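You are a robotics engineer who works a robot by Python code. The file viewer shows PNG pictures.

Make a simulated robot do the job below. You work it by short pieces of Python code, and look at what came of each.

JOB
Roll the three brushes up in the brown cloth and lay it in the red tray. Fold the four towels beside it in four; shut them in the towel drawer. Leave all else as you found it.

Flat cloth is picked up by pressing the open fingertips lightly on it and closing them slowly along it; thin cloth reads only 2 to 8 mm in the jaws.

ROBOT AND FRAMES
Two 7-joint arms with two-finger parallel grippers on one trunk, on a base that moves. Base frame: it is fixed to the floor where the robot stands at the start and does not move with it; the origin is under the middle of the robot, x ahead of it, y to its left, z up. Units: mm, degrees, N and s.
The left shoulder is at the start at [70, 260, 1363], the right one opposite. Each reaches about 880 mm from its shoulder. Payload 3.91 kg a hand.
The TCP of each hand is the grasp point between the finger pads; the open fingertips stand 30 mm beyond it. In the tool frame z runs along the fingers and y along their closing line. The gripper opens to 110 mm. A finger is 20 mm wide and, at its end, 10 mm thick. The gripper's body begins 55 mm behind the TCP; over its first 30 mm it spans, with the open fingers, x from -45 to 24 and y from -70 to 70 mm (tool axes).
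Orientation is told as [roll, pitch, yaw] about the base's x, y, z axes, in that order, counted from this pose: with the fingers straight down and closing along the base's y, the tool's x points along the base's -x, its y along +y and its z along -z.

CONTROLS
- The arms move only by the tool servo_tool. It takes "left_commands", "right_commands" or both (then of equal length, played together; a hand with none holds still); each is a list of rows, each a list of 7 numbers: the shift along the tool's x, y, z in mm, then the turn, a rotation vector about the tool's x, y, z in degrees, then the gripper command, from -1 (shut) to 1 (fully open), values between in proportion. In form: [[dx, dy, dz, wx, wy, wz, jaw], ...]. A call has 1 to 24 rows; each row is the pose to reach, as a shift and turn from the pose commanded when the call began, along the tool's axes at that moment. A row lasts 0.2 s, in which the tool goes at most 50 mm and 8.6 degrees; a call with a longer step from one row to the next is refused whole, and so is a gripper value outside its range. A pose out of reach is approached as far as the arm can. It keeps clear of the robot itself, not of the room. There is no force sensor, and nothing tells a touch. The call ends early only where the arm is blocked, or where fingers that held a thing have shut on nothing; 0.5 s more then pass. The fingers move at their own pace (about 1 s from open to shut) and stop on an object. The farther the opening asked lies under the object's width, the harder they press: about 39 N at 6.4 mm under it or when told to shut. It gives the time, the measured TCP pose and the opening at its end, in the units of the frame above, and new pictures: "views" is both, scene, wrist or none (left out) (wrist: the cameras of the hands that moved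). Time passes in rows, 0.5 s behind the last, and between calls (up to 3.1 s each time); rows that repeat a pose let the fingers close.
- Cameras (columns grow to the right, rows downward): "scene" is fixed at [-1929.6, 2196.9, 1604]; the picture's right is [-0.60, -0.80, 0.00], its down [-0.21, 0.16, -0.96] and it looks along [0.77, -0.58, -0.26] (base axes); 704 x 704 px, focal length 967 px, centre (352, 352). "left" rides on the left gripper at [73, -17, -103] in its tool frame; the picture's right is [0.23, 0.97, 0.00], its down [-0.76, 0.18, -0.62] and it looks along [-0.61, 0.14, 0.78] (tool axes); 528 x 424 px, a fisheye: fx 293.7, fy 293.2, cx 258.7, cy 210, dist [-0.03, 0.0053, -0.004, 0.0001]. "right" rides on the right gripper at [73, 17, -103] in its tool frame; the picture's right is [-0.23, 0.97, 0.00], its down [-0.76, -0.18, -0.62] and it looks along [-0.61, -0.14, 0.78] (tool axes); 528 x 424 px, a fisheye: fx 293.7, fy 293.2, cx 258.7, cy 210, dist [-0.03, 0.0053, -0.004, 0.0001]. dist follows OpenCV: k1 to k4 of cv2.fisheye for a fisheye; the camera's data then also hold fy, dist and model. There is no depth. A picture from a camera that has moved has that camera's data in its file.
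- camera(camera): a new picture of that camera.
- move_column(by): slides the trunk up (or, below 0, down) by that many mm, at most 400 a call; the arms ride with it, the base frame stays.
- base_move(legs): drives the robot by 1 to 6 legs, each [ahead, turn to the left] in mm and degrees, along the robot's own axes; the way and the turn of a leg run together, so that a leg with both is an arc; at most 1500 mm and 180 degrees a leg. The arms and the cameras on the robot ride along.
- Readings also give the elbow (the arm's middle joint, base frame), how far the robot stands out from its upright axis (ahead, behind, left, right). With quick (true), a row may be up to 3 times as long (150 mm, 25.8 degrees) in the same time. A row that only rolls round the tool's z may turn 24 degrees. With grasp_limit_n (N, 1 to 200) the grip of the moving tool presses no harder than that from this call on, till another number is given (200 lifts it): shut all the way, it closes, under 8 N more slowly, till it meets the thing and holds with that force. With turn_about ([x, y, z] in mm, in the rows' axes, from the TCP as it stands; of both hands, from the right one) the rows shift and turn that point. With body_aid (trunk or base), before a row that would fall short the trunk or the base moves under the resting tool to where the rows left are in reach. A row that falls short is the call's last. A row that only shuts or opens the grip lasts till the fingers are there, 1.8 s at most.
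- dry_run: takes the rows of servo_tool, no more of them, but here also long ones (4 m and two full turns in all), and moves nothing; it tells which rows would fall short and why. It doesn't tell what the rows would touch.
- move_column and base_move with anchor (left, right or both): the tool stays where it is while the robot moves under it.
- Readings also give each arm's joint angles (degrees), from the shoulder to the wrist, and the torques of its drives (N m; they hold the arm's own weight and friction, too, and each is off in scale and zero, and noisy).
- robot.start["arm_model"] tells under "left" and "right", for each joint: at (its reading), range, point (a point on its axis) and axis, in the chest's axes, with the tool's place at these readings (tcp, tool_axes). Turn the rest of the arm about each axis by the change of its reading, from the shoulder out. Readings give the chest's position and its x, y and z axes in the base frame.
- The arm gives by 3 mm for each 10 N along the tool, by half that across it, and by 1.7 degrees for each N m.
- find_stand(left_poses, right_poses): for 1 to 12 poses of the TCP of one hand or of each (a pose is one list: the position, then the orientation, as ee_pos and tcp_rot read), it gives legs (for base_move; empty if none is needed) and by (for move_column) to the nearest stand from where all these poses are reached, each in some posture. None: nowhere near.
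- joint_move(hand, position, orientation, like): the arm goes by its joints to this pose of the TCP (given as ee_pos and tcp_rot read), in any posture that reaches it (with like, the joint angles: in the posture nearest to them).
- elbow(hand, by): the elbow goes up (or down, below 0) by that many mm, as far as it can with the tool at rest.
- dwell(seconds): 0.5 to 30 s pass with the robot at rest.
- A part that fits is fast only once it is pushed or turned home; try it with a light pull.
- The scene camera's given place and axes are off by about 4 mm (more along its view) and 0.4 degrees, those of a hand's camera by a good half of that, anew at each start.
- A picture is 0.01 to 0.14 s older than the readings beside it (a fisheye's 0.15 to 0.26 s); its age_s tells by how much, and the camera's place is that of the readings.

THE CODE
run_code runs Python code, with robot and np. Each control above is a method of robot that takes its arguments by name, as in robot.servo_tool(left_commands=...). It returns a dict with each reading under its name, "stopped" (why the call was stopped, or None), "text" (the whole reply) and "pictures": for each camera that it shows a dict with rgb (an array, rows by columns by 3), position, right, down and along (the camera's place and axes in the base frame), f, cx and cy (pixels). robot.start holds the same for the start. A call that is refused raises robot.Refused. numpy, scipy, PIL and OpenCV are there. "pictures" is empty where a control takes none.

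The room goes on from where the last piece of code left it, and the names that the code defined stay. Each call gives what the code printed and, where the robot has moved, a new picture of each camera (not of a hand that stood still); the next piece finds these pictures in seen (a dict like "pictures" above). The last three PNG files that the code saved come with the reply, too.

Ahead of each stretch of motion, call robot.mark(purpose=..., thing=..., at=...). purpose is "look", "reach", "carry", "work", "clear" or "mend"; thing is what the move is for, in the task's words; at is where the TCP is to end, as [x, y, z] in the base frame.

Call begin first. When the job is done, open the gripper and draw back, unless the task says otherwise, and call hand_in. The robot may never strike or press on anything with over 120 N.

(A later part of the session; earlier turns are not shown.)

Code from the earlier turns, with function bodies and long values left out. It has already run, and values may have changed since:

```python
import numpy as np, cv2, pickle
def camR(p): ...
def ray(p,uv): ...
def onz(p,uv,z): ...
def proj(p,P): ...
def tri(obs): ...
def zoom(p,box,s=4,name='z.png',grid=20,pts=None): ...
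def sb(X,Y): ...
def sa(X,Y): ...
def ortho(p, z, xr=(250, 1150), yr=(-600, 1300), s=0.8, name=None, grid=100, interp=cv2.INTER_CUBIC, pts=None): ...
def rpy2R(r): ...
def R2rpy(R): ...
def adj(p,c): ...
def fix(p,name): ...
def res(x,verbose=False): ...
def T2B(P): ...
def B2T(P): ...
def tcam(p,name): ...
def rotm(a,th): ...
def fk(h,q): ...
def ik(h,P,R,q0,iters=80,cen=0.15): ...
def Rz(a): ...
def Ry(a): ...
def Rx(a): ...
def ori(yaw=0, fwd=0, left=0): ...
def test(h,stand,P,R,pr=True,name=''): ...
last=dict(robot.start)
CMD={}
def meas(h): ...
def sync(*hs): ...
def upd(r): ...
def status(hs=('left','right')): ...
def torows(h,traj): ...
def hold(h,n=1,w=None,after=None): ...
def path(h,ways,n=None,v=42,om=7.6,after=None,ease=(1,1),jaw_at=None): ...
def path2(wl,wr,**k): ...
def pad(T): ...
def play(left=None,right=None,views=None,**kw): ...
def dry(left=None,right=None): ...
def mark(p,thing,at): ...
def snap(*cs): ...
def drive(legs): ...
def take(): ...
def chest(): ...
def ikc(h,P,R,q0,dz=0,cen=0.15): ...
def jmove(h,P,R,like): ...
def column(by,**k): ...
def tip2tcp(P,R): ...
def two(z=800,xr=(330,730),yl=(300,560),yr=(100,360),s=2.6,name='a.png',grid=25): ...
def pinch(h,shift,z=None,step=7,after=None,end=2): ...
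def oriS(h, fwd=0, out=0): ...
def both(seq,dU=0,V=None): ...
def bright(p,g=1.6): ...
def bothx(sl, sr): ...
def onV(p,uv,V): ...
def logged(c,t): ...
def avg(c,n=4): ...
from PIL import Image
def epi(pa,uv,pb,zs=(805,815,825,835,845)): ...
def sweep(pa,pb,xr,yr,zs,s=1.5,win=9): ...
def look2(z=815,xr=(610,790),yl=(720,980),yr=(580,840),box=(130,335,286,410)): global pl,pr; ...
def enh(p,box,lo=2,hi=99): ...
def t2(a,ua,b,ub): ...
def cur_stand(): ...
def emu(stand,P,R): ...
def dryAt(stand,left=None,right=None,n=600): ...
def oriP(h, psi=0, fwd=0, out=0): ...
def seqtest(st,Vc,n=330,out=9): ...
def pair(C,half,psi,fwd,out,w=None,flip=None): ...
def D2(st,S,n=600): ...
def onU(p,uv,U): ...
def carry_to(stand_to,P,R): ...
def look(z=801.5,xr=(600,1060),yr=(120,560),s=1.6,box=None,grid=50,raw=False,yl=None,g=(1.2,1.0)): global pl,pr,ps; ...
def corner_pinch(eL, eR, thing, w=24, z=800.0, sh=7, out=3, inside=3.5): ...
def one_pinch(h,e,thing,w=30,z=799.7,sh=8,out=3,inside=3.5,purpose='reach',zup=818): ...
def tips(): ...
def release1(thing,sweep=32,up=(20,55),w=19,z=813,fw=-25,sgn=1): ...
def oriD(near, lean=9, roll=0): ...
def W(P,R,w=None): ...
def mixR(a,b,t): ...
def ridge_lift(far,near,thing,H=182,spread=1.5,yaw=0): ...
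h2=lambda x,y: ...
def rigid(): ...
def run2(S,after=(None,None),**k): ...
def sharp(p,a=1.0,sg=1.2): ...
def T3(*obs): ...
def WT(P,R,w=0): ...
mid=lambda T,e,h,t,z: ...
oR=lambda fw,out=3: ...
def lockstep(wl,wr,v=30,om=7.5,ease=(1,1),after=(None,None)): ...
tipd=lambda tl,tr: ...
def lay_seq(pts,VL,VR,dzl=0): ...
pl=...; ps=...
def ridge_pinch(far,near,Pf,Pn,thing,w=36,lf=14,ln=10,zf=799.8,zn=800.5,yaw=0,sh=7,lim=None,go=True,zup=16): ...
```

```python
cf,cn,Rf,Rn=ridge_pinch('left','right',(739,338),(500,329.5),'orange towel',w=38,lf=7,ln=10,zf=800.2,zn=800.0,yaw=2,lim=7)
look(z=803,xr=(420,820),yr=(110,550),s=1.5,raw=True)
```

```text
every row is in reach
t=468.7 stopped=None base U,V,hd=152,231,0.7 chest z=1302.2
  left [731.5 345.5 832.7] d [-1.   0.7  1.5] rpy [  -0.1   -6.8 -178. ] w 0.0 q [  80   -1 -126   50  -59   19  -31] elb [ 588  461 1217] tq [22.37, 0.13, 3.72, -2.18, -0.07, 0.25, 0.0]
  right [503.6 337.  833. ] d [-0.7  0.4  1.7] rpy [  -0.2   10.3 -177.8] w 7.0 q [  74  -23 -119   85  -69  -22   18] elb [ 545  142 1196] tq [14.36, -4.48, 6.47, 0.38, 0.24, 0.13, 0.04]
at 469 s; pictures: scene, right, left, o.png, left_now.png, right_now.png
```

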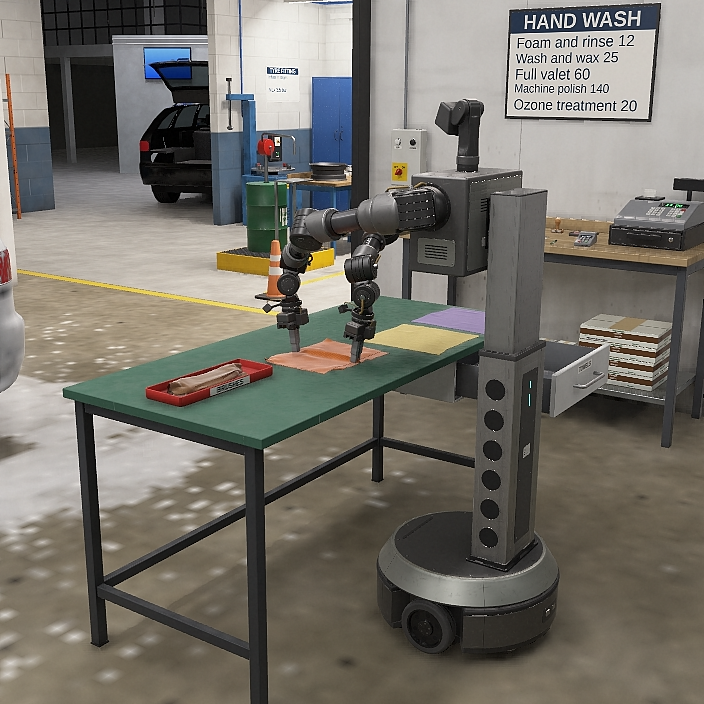

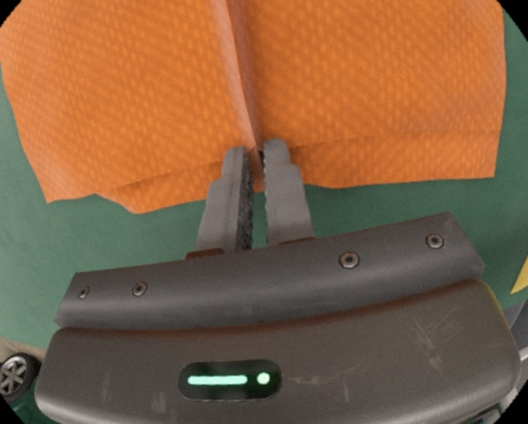

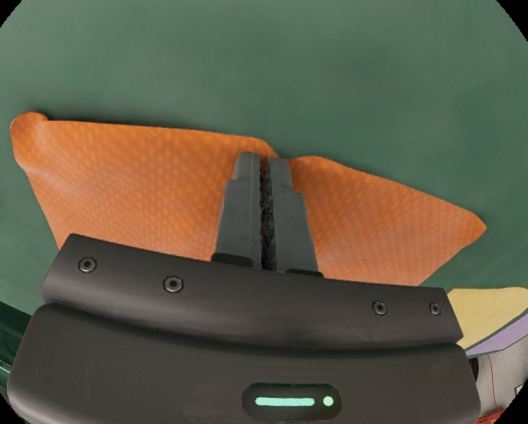

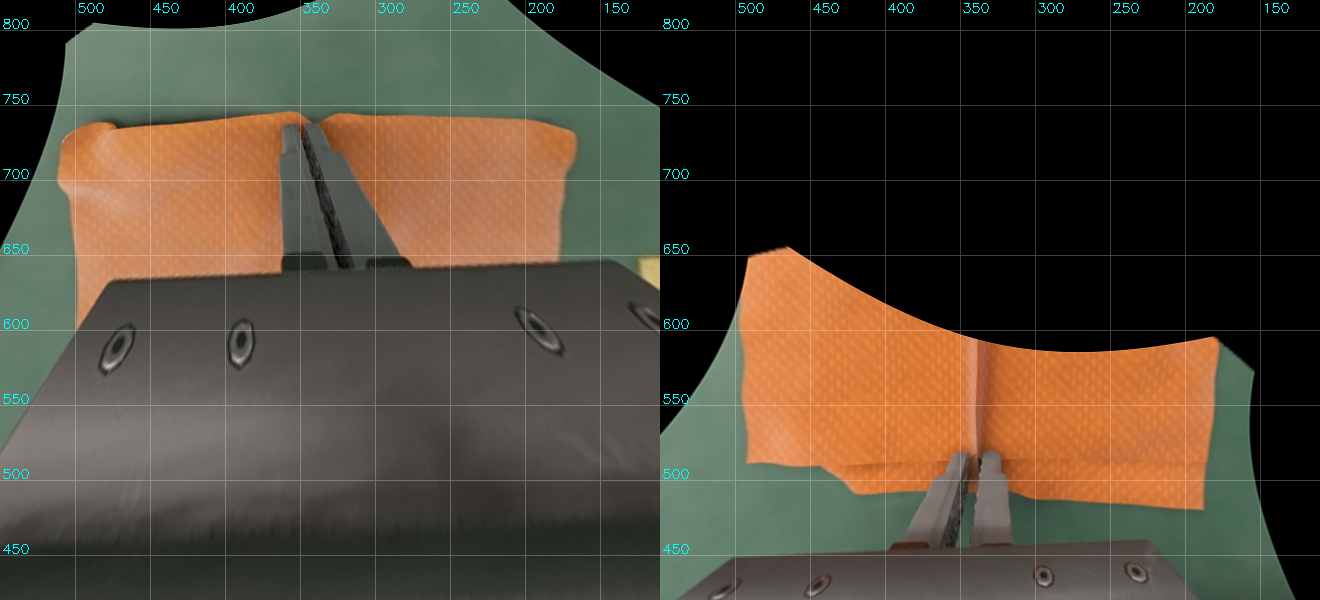

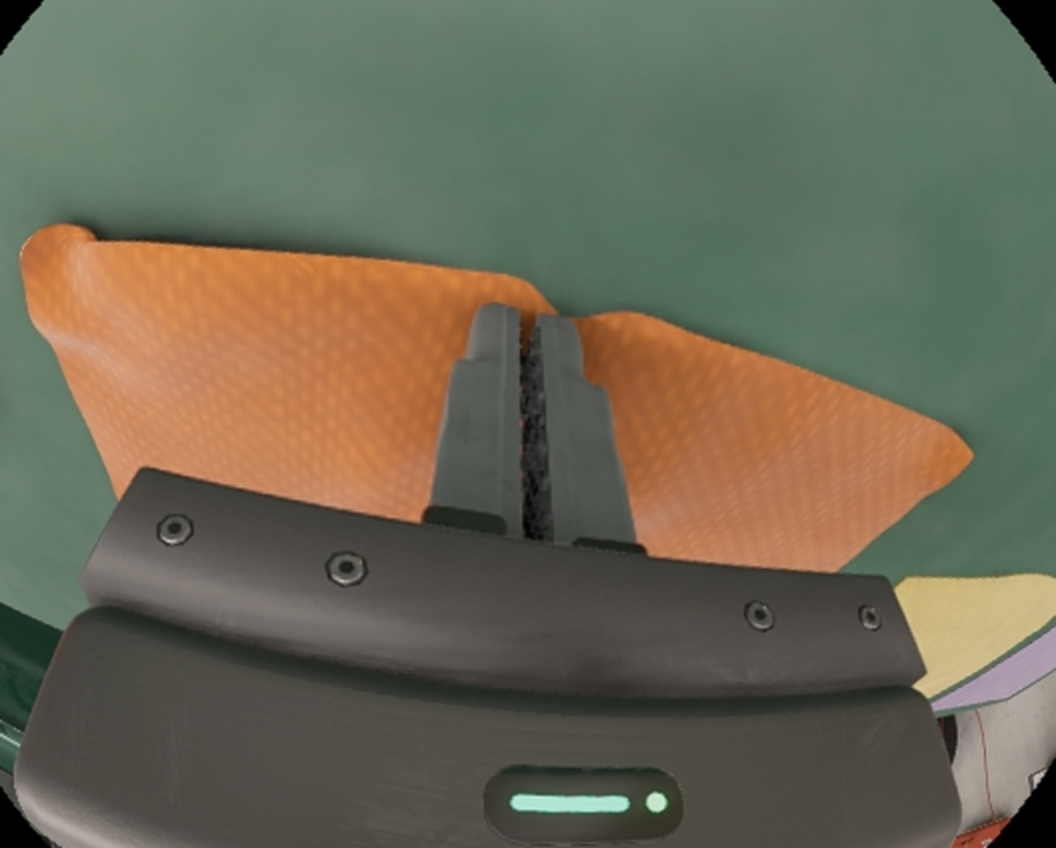

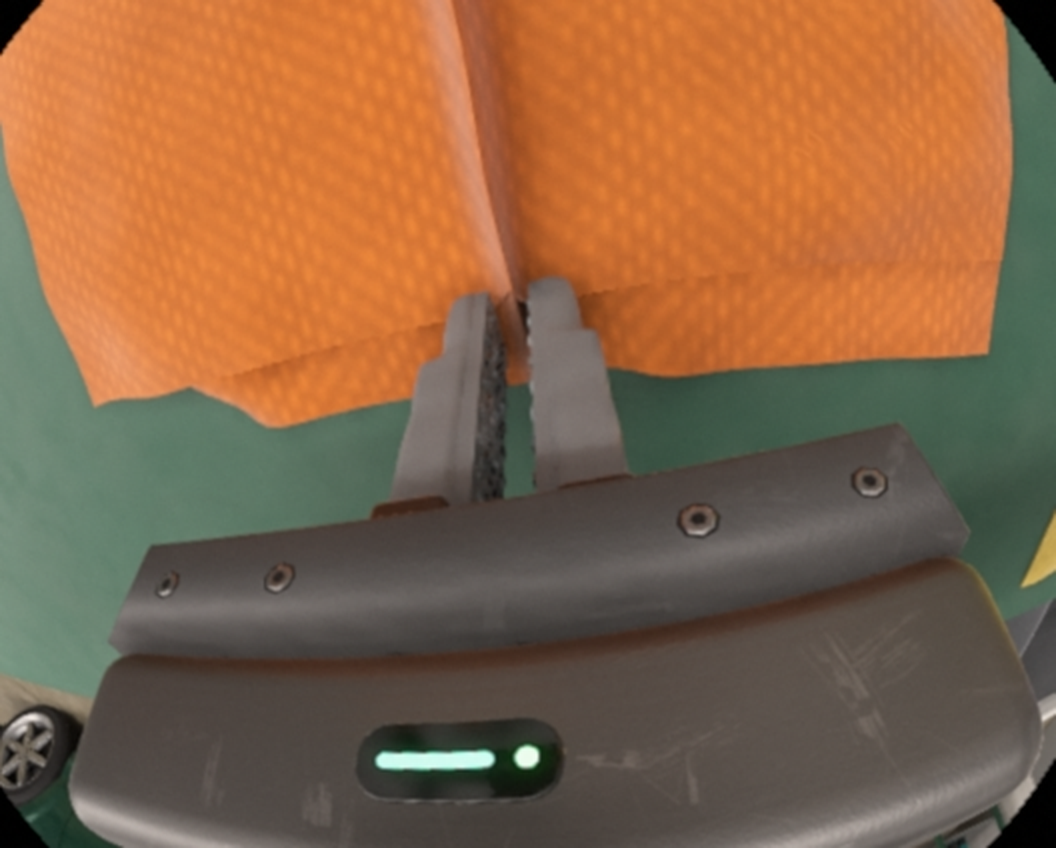

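```python
a=zoom(bright(pl,1.3),(205,125,335,235),s=6,name=None); b=zoom(ps,(260,320,400,385),s=6,name=None)
H=a.shape[0]+b.shape[0]; Wd=max(a.shape[1],b.shape[1]); im=np.zeros((H,Wd,3),np.uint8); im[:a.shape[0],:a.shape[1]]=a; im[a.shape[0]:,:b.shape[1]]=b
Image.fromarray(im).save('/tmp/z.png')
```

```text
at 469 s; pictures: z.png
```

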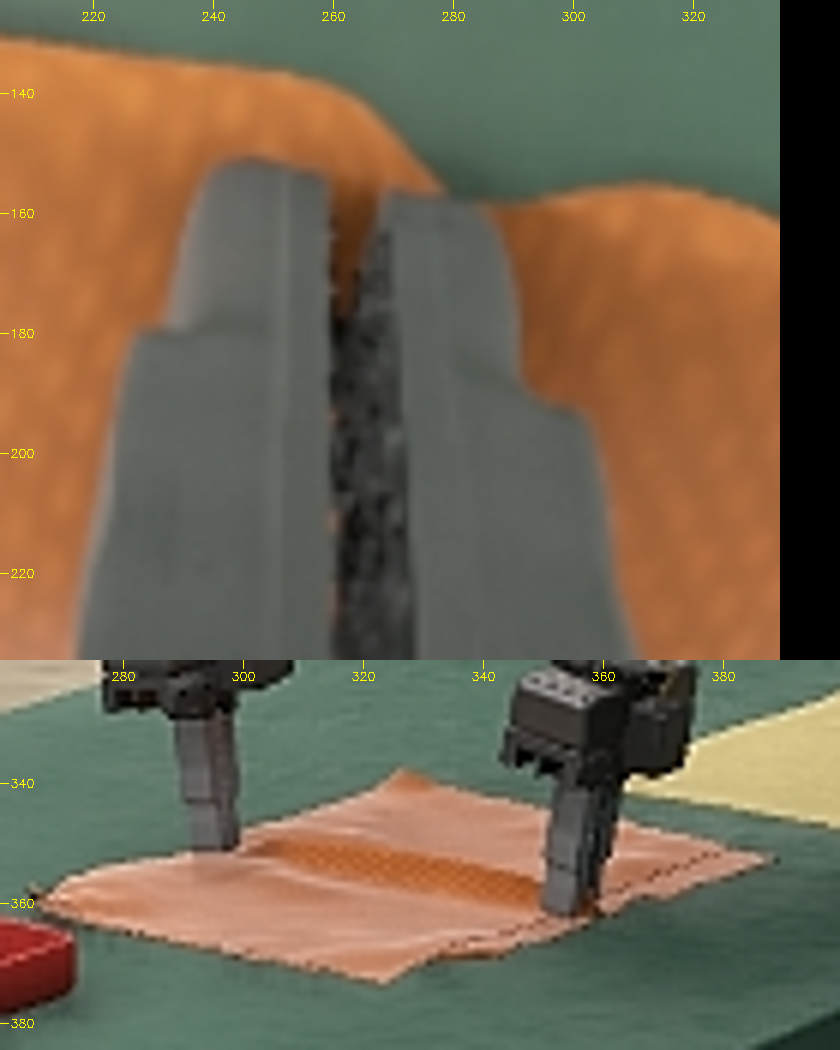

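```python
R=Rz(2)@oriD(False,2)
c=np.array([716,338.5,800.2])
T0=tips()[0]
t=path('left',[W(T0+[-2,-1,14],CMD['left'][1],14),W(c+[2,0,22],R,44)],v=10,ease=(1,0))
t+=path('left',[W(c+[0,0,10],R,44),W(c,R,44)],v=9,after=t,ease=(0,1))
t+=hold('left',1,after=t)
t+=pinch('left',(0,-7,0),step=5,after=t,end=2)
print(len(t),[round(x[2]) for x in t]); r=dry(left=t); assert 'every row' in r['text']
mark('mend','orange towel',c+[0,0,30]); play(left=t,grasp_limit_n=7); status()
look(z=803,xr=(420,820),yr=(110,550),s=1.5,box=(250,320,410,385))
```

```text
18 [2, 11, 29, 44, 44, 44, 44, 44, 44, 40, 35, 31, 26, 22, 17, 13, 0, 0]
every row is in reach
t=474.9 stopped=None base U,V,hd=152,231,0.7 chest z=1302.1
  left [715.9 331.8 832.6] d [-1.1  0.3  2.4] rpy [   0.1   -1.8 -178. ] w 2.6 q [  80    3 -122   62  -58    7  -25] elb [ 591  484 1222] tq [21.02, 0.06, 4.41, -1.9, 0.19, 0.0, -0.1]
  right [503.8 337.2 833. ] d [-0.6  0.5  1.7] rpy [  -0.2   10.3 -177.8] w 7.0 q [  74  -23 -119   85  -69  -22   18] elb [ 545  142 1196] tq [14.37, -4.91, 6.14, 0.28, 0.12, 0.11, 0.03]
at 475 s; pictures: scene, left, o.png
```

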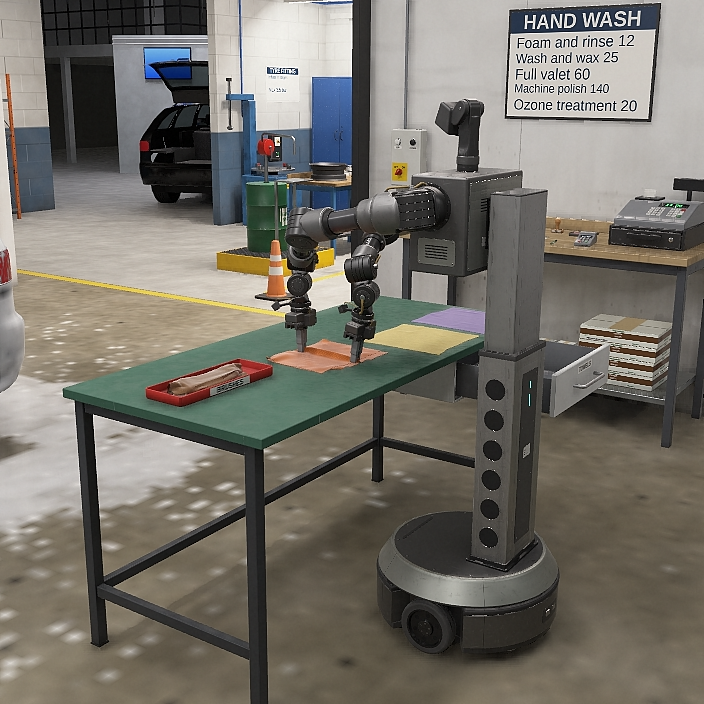

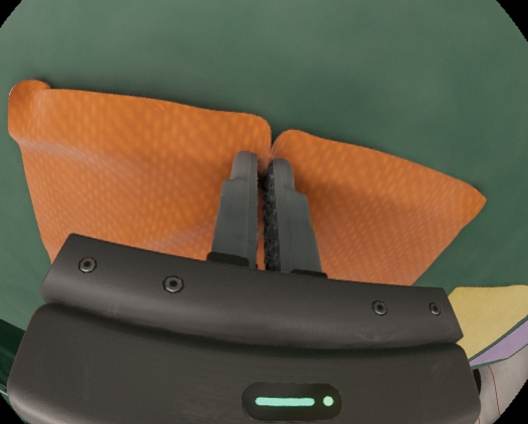

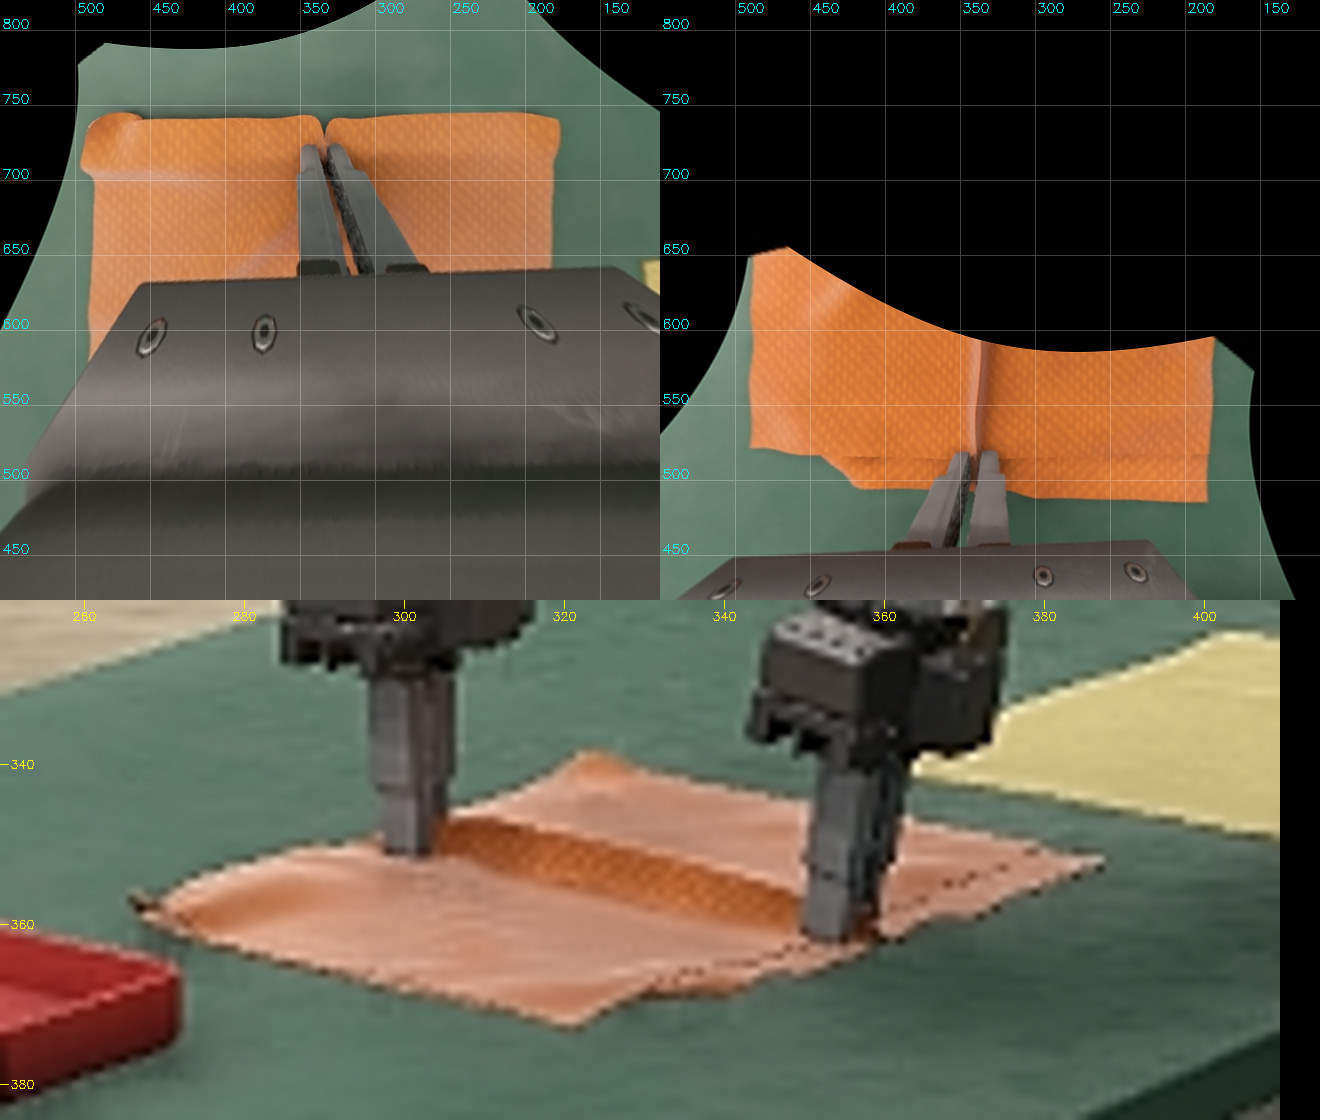

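```python
T=tips(); print(T)
wl=[W(T[0]+[1,1,25],CMD['left'][1],0),W([T[0][0]+1.5,335,1000],CMD['left'][1],0)]
wr=[W(T[1]+[-1,0,25],CMD['right'][1],0),W([T[1][0]-1.5,335,1001],CMD['right'][1],0)]
tl,tr=path2(wl,wr,v=20)
r=dry(left=tl,right=tr); assert 'every row' in r['text']
mark('work','orange towel',(wl[-1][0]+wr[-1][0])/2); play(left=tl,right=tr,grasp_limit_n=16); status()
ps=avg('scene',6); zoom(ps,(240,250,420,390),s=6,name='/tmp/z.png');
```

```text
[array([716. , 331.5, 800.2]), array([509.6, 336.8, 801.7])]
every row is in reach
t=477.6 stopped=None base U,V,hd=152,231,0.7 chest z=1301.5
  left [ 717.4  335.6 1030.3] d [-1.2  0.6  0.3] rpy [   0.    -2.  -178.1] w 2.6 q [ 102    9 -114   82  -70   16  -16] elb [ 593  522 1366] tq [23.56, 1.29, 6.64, -2.71, -0.09, 0.09, -0.03]
  right [ 502.6  335.2 1030.4] d [-0.3  0.3 -0.1] rpy [   0.2   10.  -177.7] w 4.1 q [ 105  -22 -105  106  -73    0   35] elb [ 553  140 1381] tq [15.49, 3.47, 7.98, -2.31, 0.04, -0.03, -0.01]
at 478 s; pictures: scene, right, left, z.png
```

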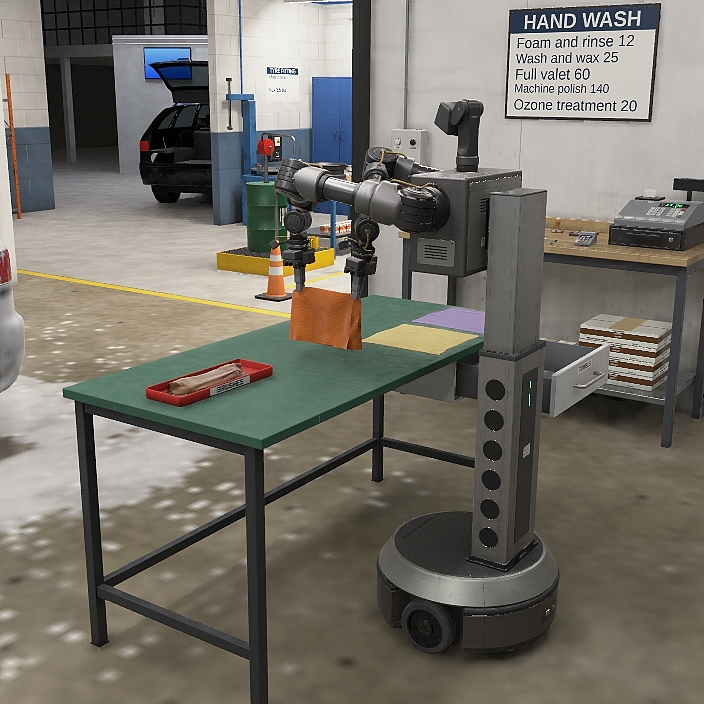

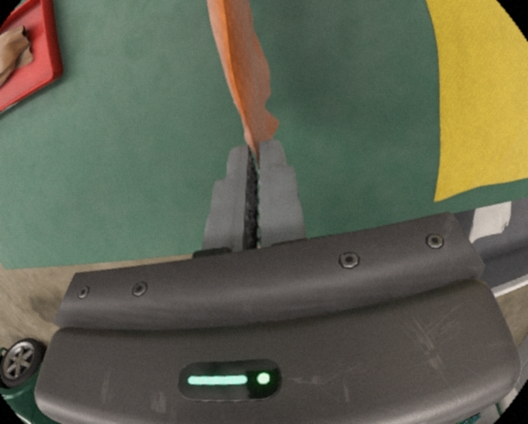

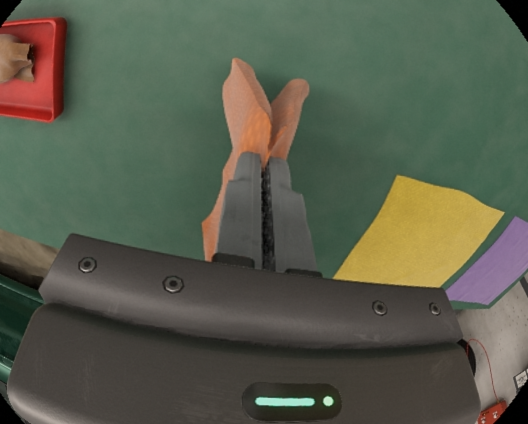

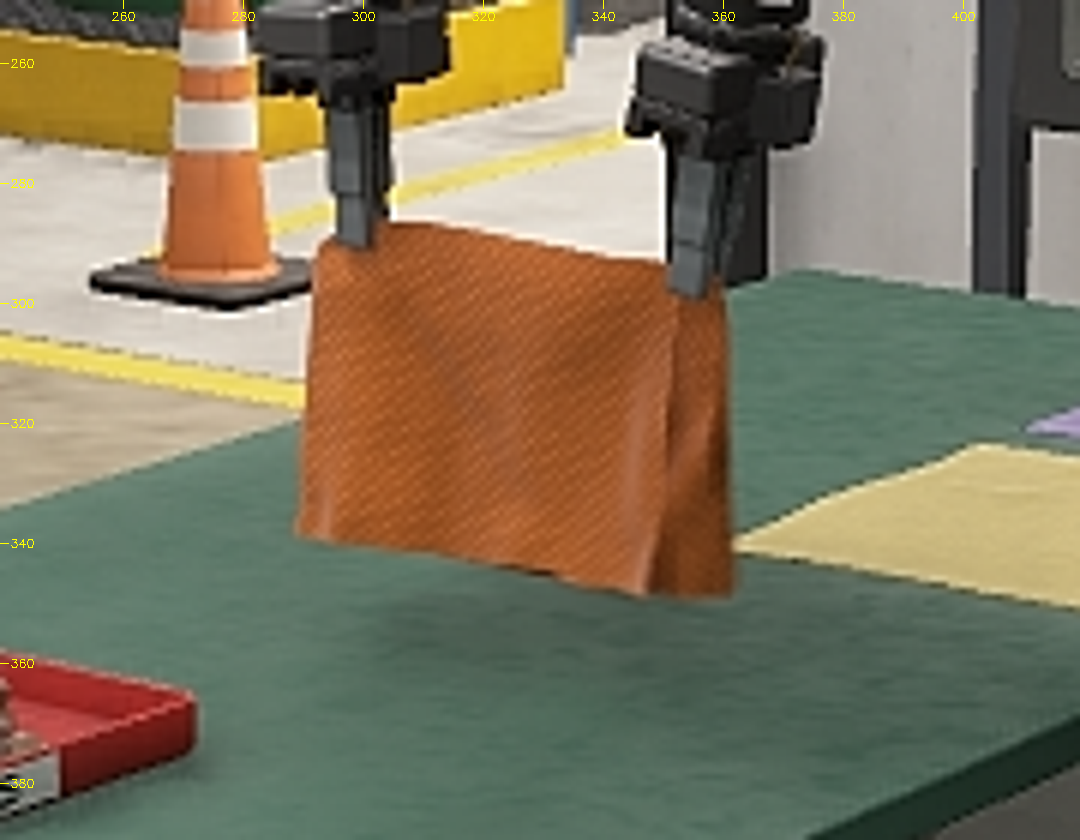

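```python
pl=avg('left',6); pr=avg('right',6)
a=zoom(bright(pl,1.2),(180,45,330,275),s=4,name=None); b=zoom(bright(pr,1.1),(190,0,340,230),s=4,name=None)
Image.fromarray(np.hstack([a,b])).save('/tmp/z.png')
print(tri([(ps,(347.5,349.2)),(pl,(203,222))]))
print(tri([(ps,(289,338.5)),(pl,(234,59))]))
for uv in [(289,338.5),(347.5,349.2),(362,349),(360,298),(292,290),(310,286)]: print(uv,onV(ps,uv,335))
```

```text
(array([518.9, 364.7, 844.1]), [array([-0.5,  0.4]), array([0.6, 1.4])])
(array([737.6, 370.6, 847.7]), [array([ 0.1, -0. ]), array([-0.1, -0.2])])
(289, 338.5) [[766.  335.  836.1]]
(347.5, 349.2) [[537.4 335.  836. ]]
(362, 349) [[483.6 335.  844.9]]
(360, 298) [[ 492.4  335.  1002.7]]
(292, 290) [[751.6 335.  996.5]]
(310, 286) [[ 680.4  335.  1017.7]]
at 479 s; pictures: z.png
```

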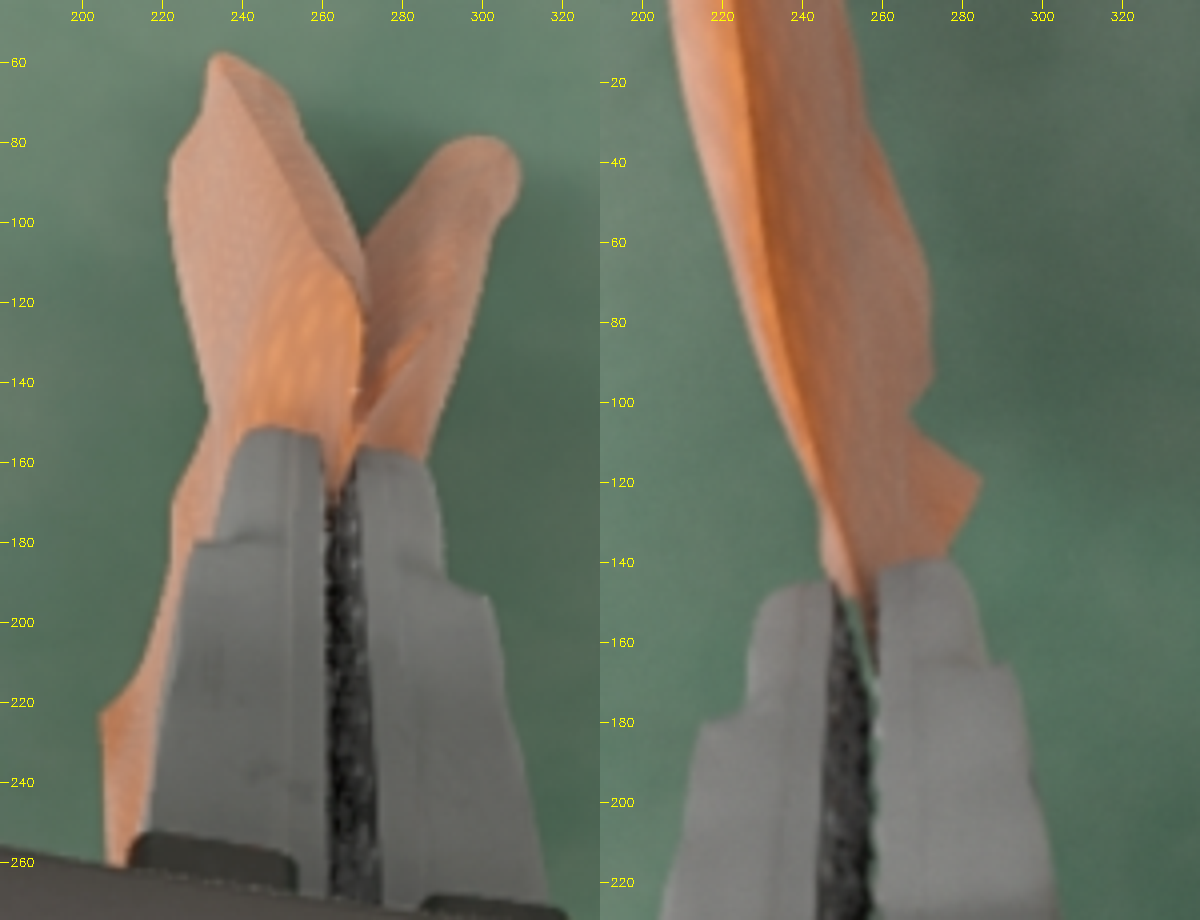

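```python
T=tips(); half=np.linalg.norm(T[0]-T[1])/2; print(half)
def lay_pair(U,z,tilt,Vn=-95,w=None,lf=2,ln=1,half=half):
    # in-depth pair at heading -90: LEFT far, RIGHT near
    M=Ry(-tilt)@Rz(-90)
    return [W((U,Vn-2*half,z),M@oriD(False,lf),w),W((U,Vn,z),M@oriD(True,ln),w)]
seq=[(150,870,-10),(62,825,-20),(58,803,-20),(80,791,-20),(140,772,-14),(195,725,2),(240,675,15),(250,662,19),(268,662,25),(262,700,22),(225,800,10)]
for st in [(152,231,-90,1205),(127,256,-90,1205),(127,256,-90,1240),(140,243,-90,1180)]:
    print(st); D2(st,[lay_pair(*s) for s in seq],n=500)
```

```text
104.70230293261423
(152, 231, -90, 1205)
every row is in reach
(127, 256, -90, 1205)
every row is in reach
(127, 256, -90, 1240)
left hand would fall short: row 9 (row 9: joint 3 at its end (1 is at the shoulder); short by 15.0 mm and 6.0 degrees; another posture of the arm reaches the last pose; with body_aid the robot looks for a place from which the rows are in reach)
(140, 243, -90, 1180)
every row is in reach
at 479 s; pictures: scene
```

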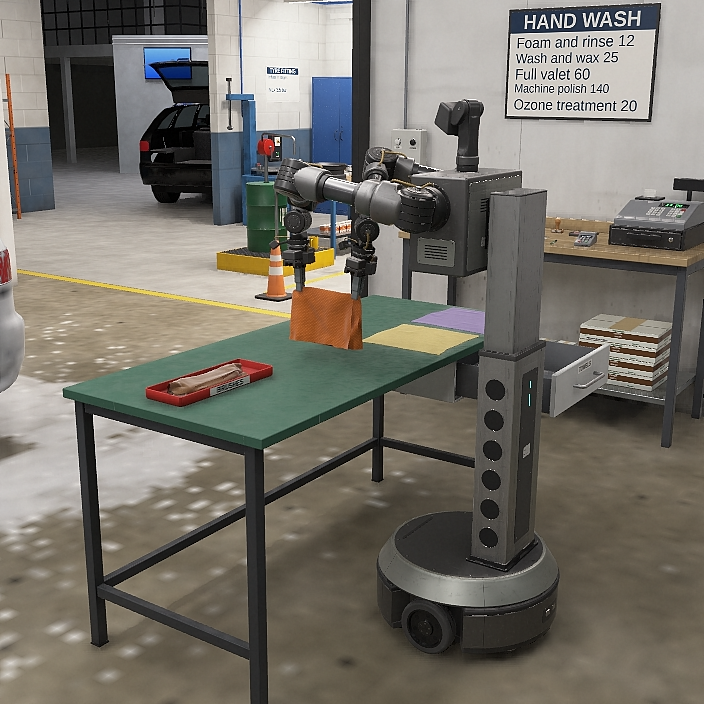

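```python
mark('carry','orange towel',(256,-230,1030))
drive([[0,-90.7]]); status(); print(tips())
T=tips(); assert max(T[0][0],T[1][0])<275
mark('carry','orange towel',(256,-230,935))
column(1203-last['chest position'][2]); status(); print(tips())
look(z=640,xr=(-30,370),yr=(-490,-10),s=1.3,raw=True)
```

```text
t=484.0 stopped=None base U,V,hd=152,229,-90.8 chest z=1301.5
  left [ 248.8 -339.3 1030.2] d [0. 0. 0.] rpy [ 0.1 -1.9 90.9] w 2.6 q [ 102    9 -114   82  -70   16  -16] elb [ 438 -217 1366] tq [22.65, 0.91, 6.8, -2.89, -0.17, 0.19, -0.08]
  right [ 252.2 -124.4 1030.9] d [0. 0. 0.] rpy [ 0.2 10.  90.9] w 4.1 q [ 105  -22 -105  106  -73    0   36] elb [  57 -171 1381] tq [16.44, 3.19, 7.64, -1.77, -0.02, -0.13, 0.04]
[array([ 248.7, -338.3, 1000.2]), array([ 252.2, -129.6, 1001.4])]
t=485.8 stopped=None base U,V,hd=152,229,-90.8 chest z=1204.7
  left [ 249.2 -339.   932.1] d [0. 0. 0.] rpy [ 0.1 -1.9 90.9] w 2.6 q [ 101    9 -114   82  -70   16  -16] elb [ 439 -218 1267] tq [22.97, 0.8, 6.52, -2.96, -0.06, -0.04, -0.04]
  right [ 252.1 -124.   933.6] d [0. 0. 0.] rpy [ 0.2 10.  90.9] w 4.1 q [ 105  -22 -105  106  -73    0   36] elb [  57 -171 1284] tq [15.68, 2.44, 7.26, -2.64, 0.0, -0.17, 0.0]
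[array([ 249.1, -338. ,  902.1]), array([ 252.1, -129.2,  904.1])]
at 486 s; pictures: scene, right, left, o.png, left_now.png, right_now.png
```

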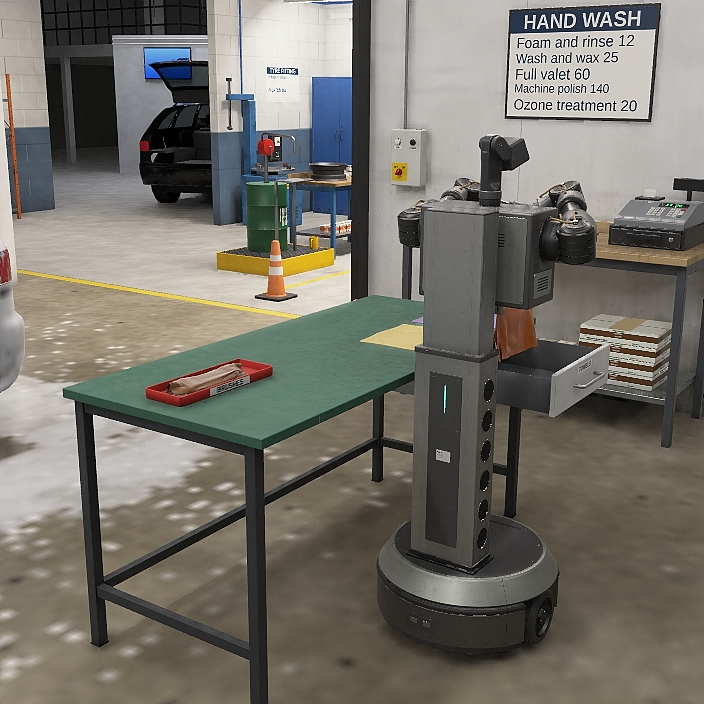

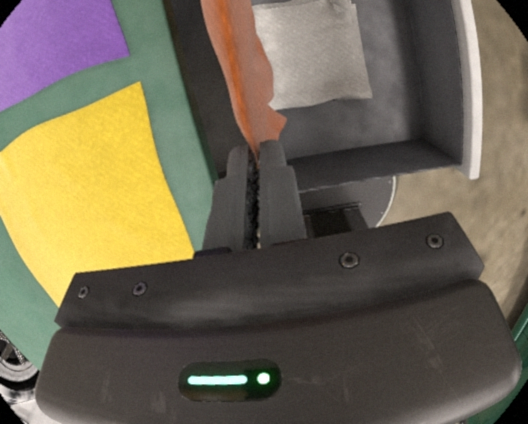

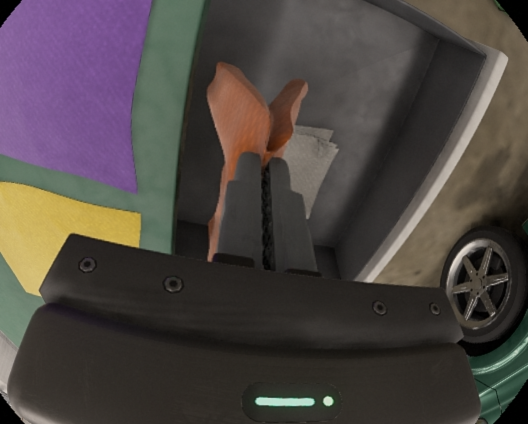

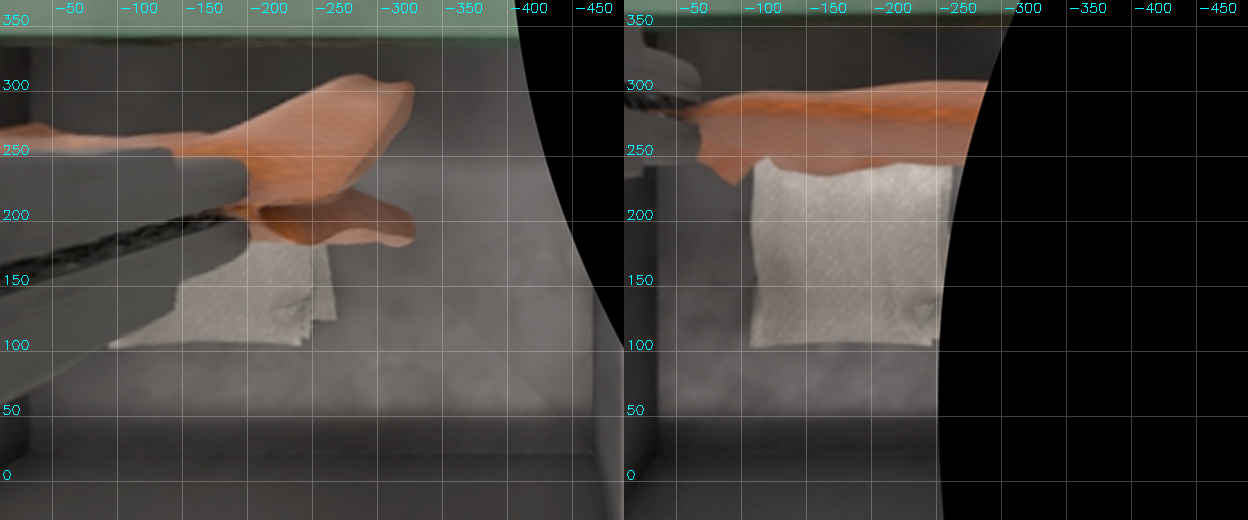

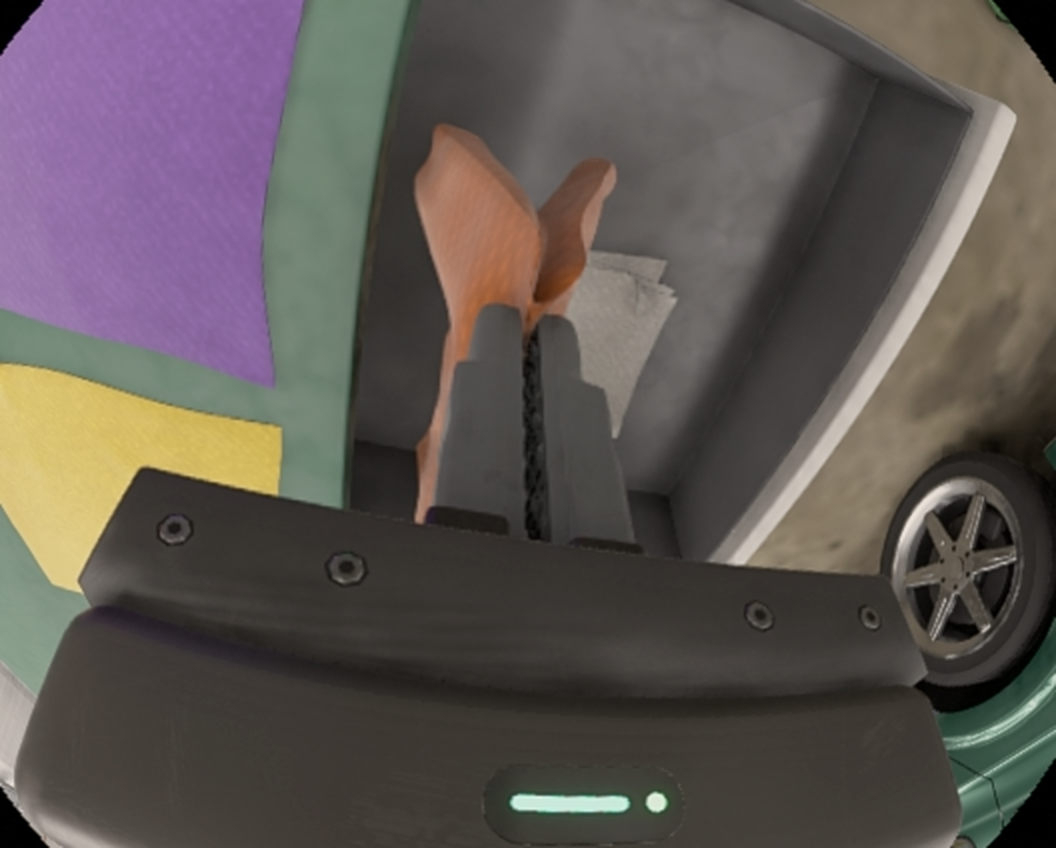

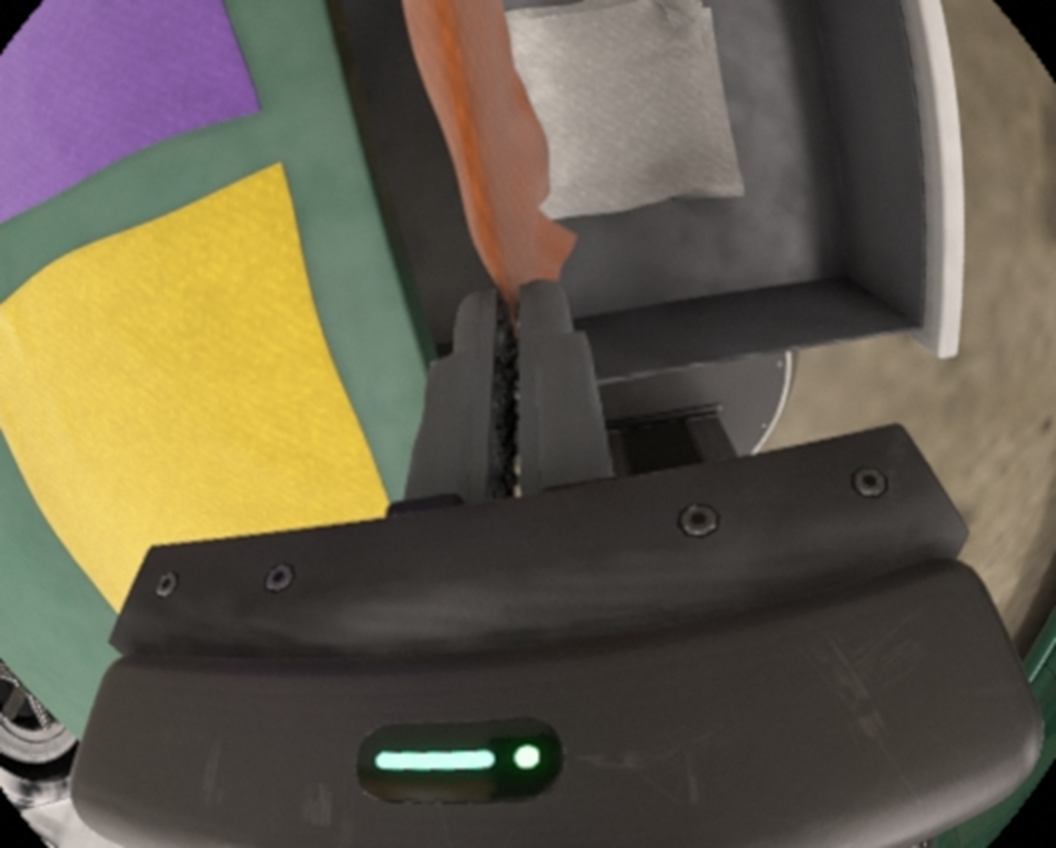

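```python
seq=[(150,872,-10),(66,828,-19),(54,803,-20),(74,791,-20),(136,772,-14),(194,725,2),(240,676,15),(250,663,19)]
S=[lay_pair(*s,w=0,half=104.5) for s in seq]
S[0]=lay_pair(*seq[0],Vn=-110,w=0,ln=5,half=104.5)
tl,tr=lockstep([s[0] for s in S[:3]],[s[1] for s in S[:3]],v=30,ease=(1,1))
a,b=lockstep([s[0] for s in S[3:]],[s[1] for s in S[3:]],v=24,ease=(1,1),after=(tl,tr)); tl+=a; tr+=b
print(len(tl),tipd(tl,tr))
r=dry(left=tl,right=tr); assert 'every row' in r['text']
mark('carry','orange towel',(S[-1][0][0]+S[-1][1][0])/2); play(left=tl,right=tr); status()
look(z=650,xr=(0,340),yr=(-420,-10),s=1.5,raw=True,g=(1.5,1.2))
```

```text
22 [209, 209, 209, 209, 209, 209, 209, 209, 209, 209, 209, 209, 209, 209, 209, 209, 209, 209, 209, 209, 209, 209]
every row is in reach
t=491.1 stopped=None base U,V,hd=152,229,-90.8 chest z=1203.2
  left [ 240.  -304.9  691.3] d [-0.3  0.2 -0. ] rpy [-19.1  -2.   90.9] w 2.6 q [  73  -14 -132   45  -70    8  -23] elb [ 296 -184 1078] tq [22.0, -0.81, 2.58, -2.03, -0.64, -0.03, -0.04]
  right [240.3 -94.9 690.1] d [ 0.  -0.4 -1.3] rpy [-19.1   0.9  89.5] w 3.7 q [  68   -7 -123   94  -41  -27    2] elb [ -40 -180 1050] tq [17.28, -5.58, 7.85, 1.65, 0.69, 0.03, 0.08]
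at 491 s; pictures: scene, right, left, o.png, left_now.png, right_now.png
```

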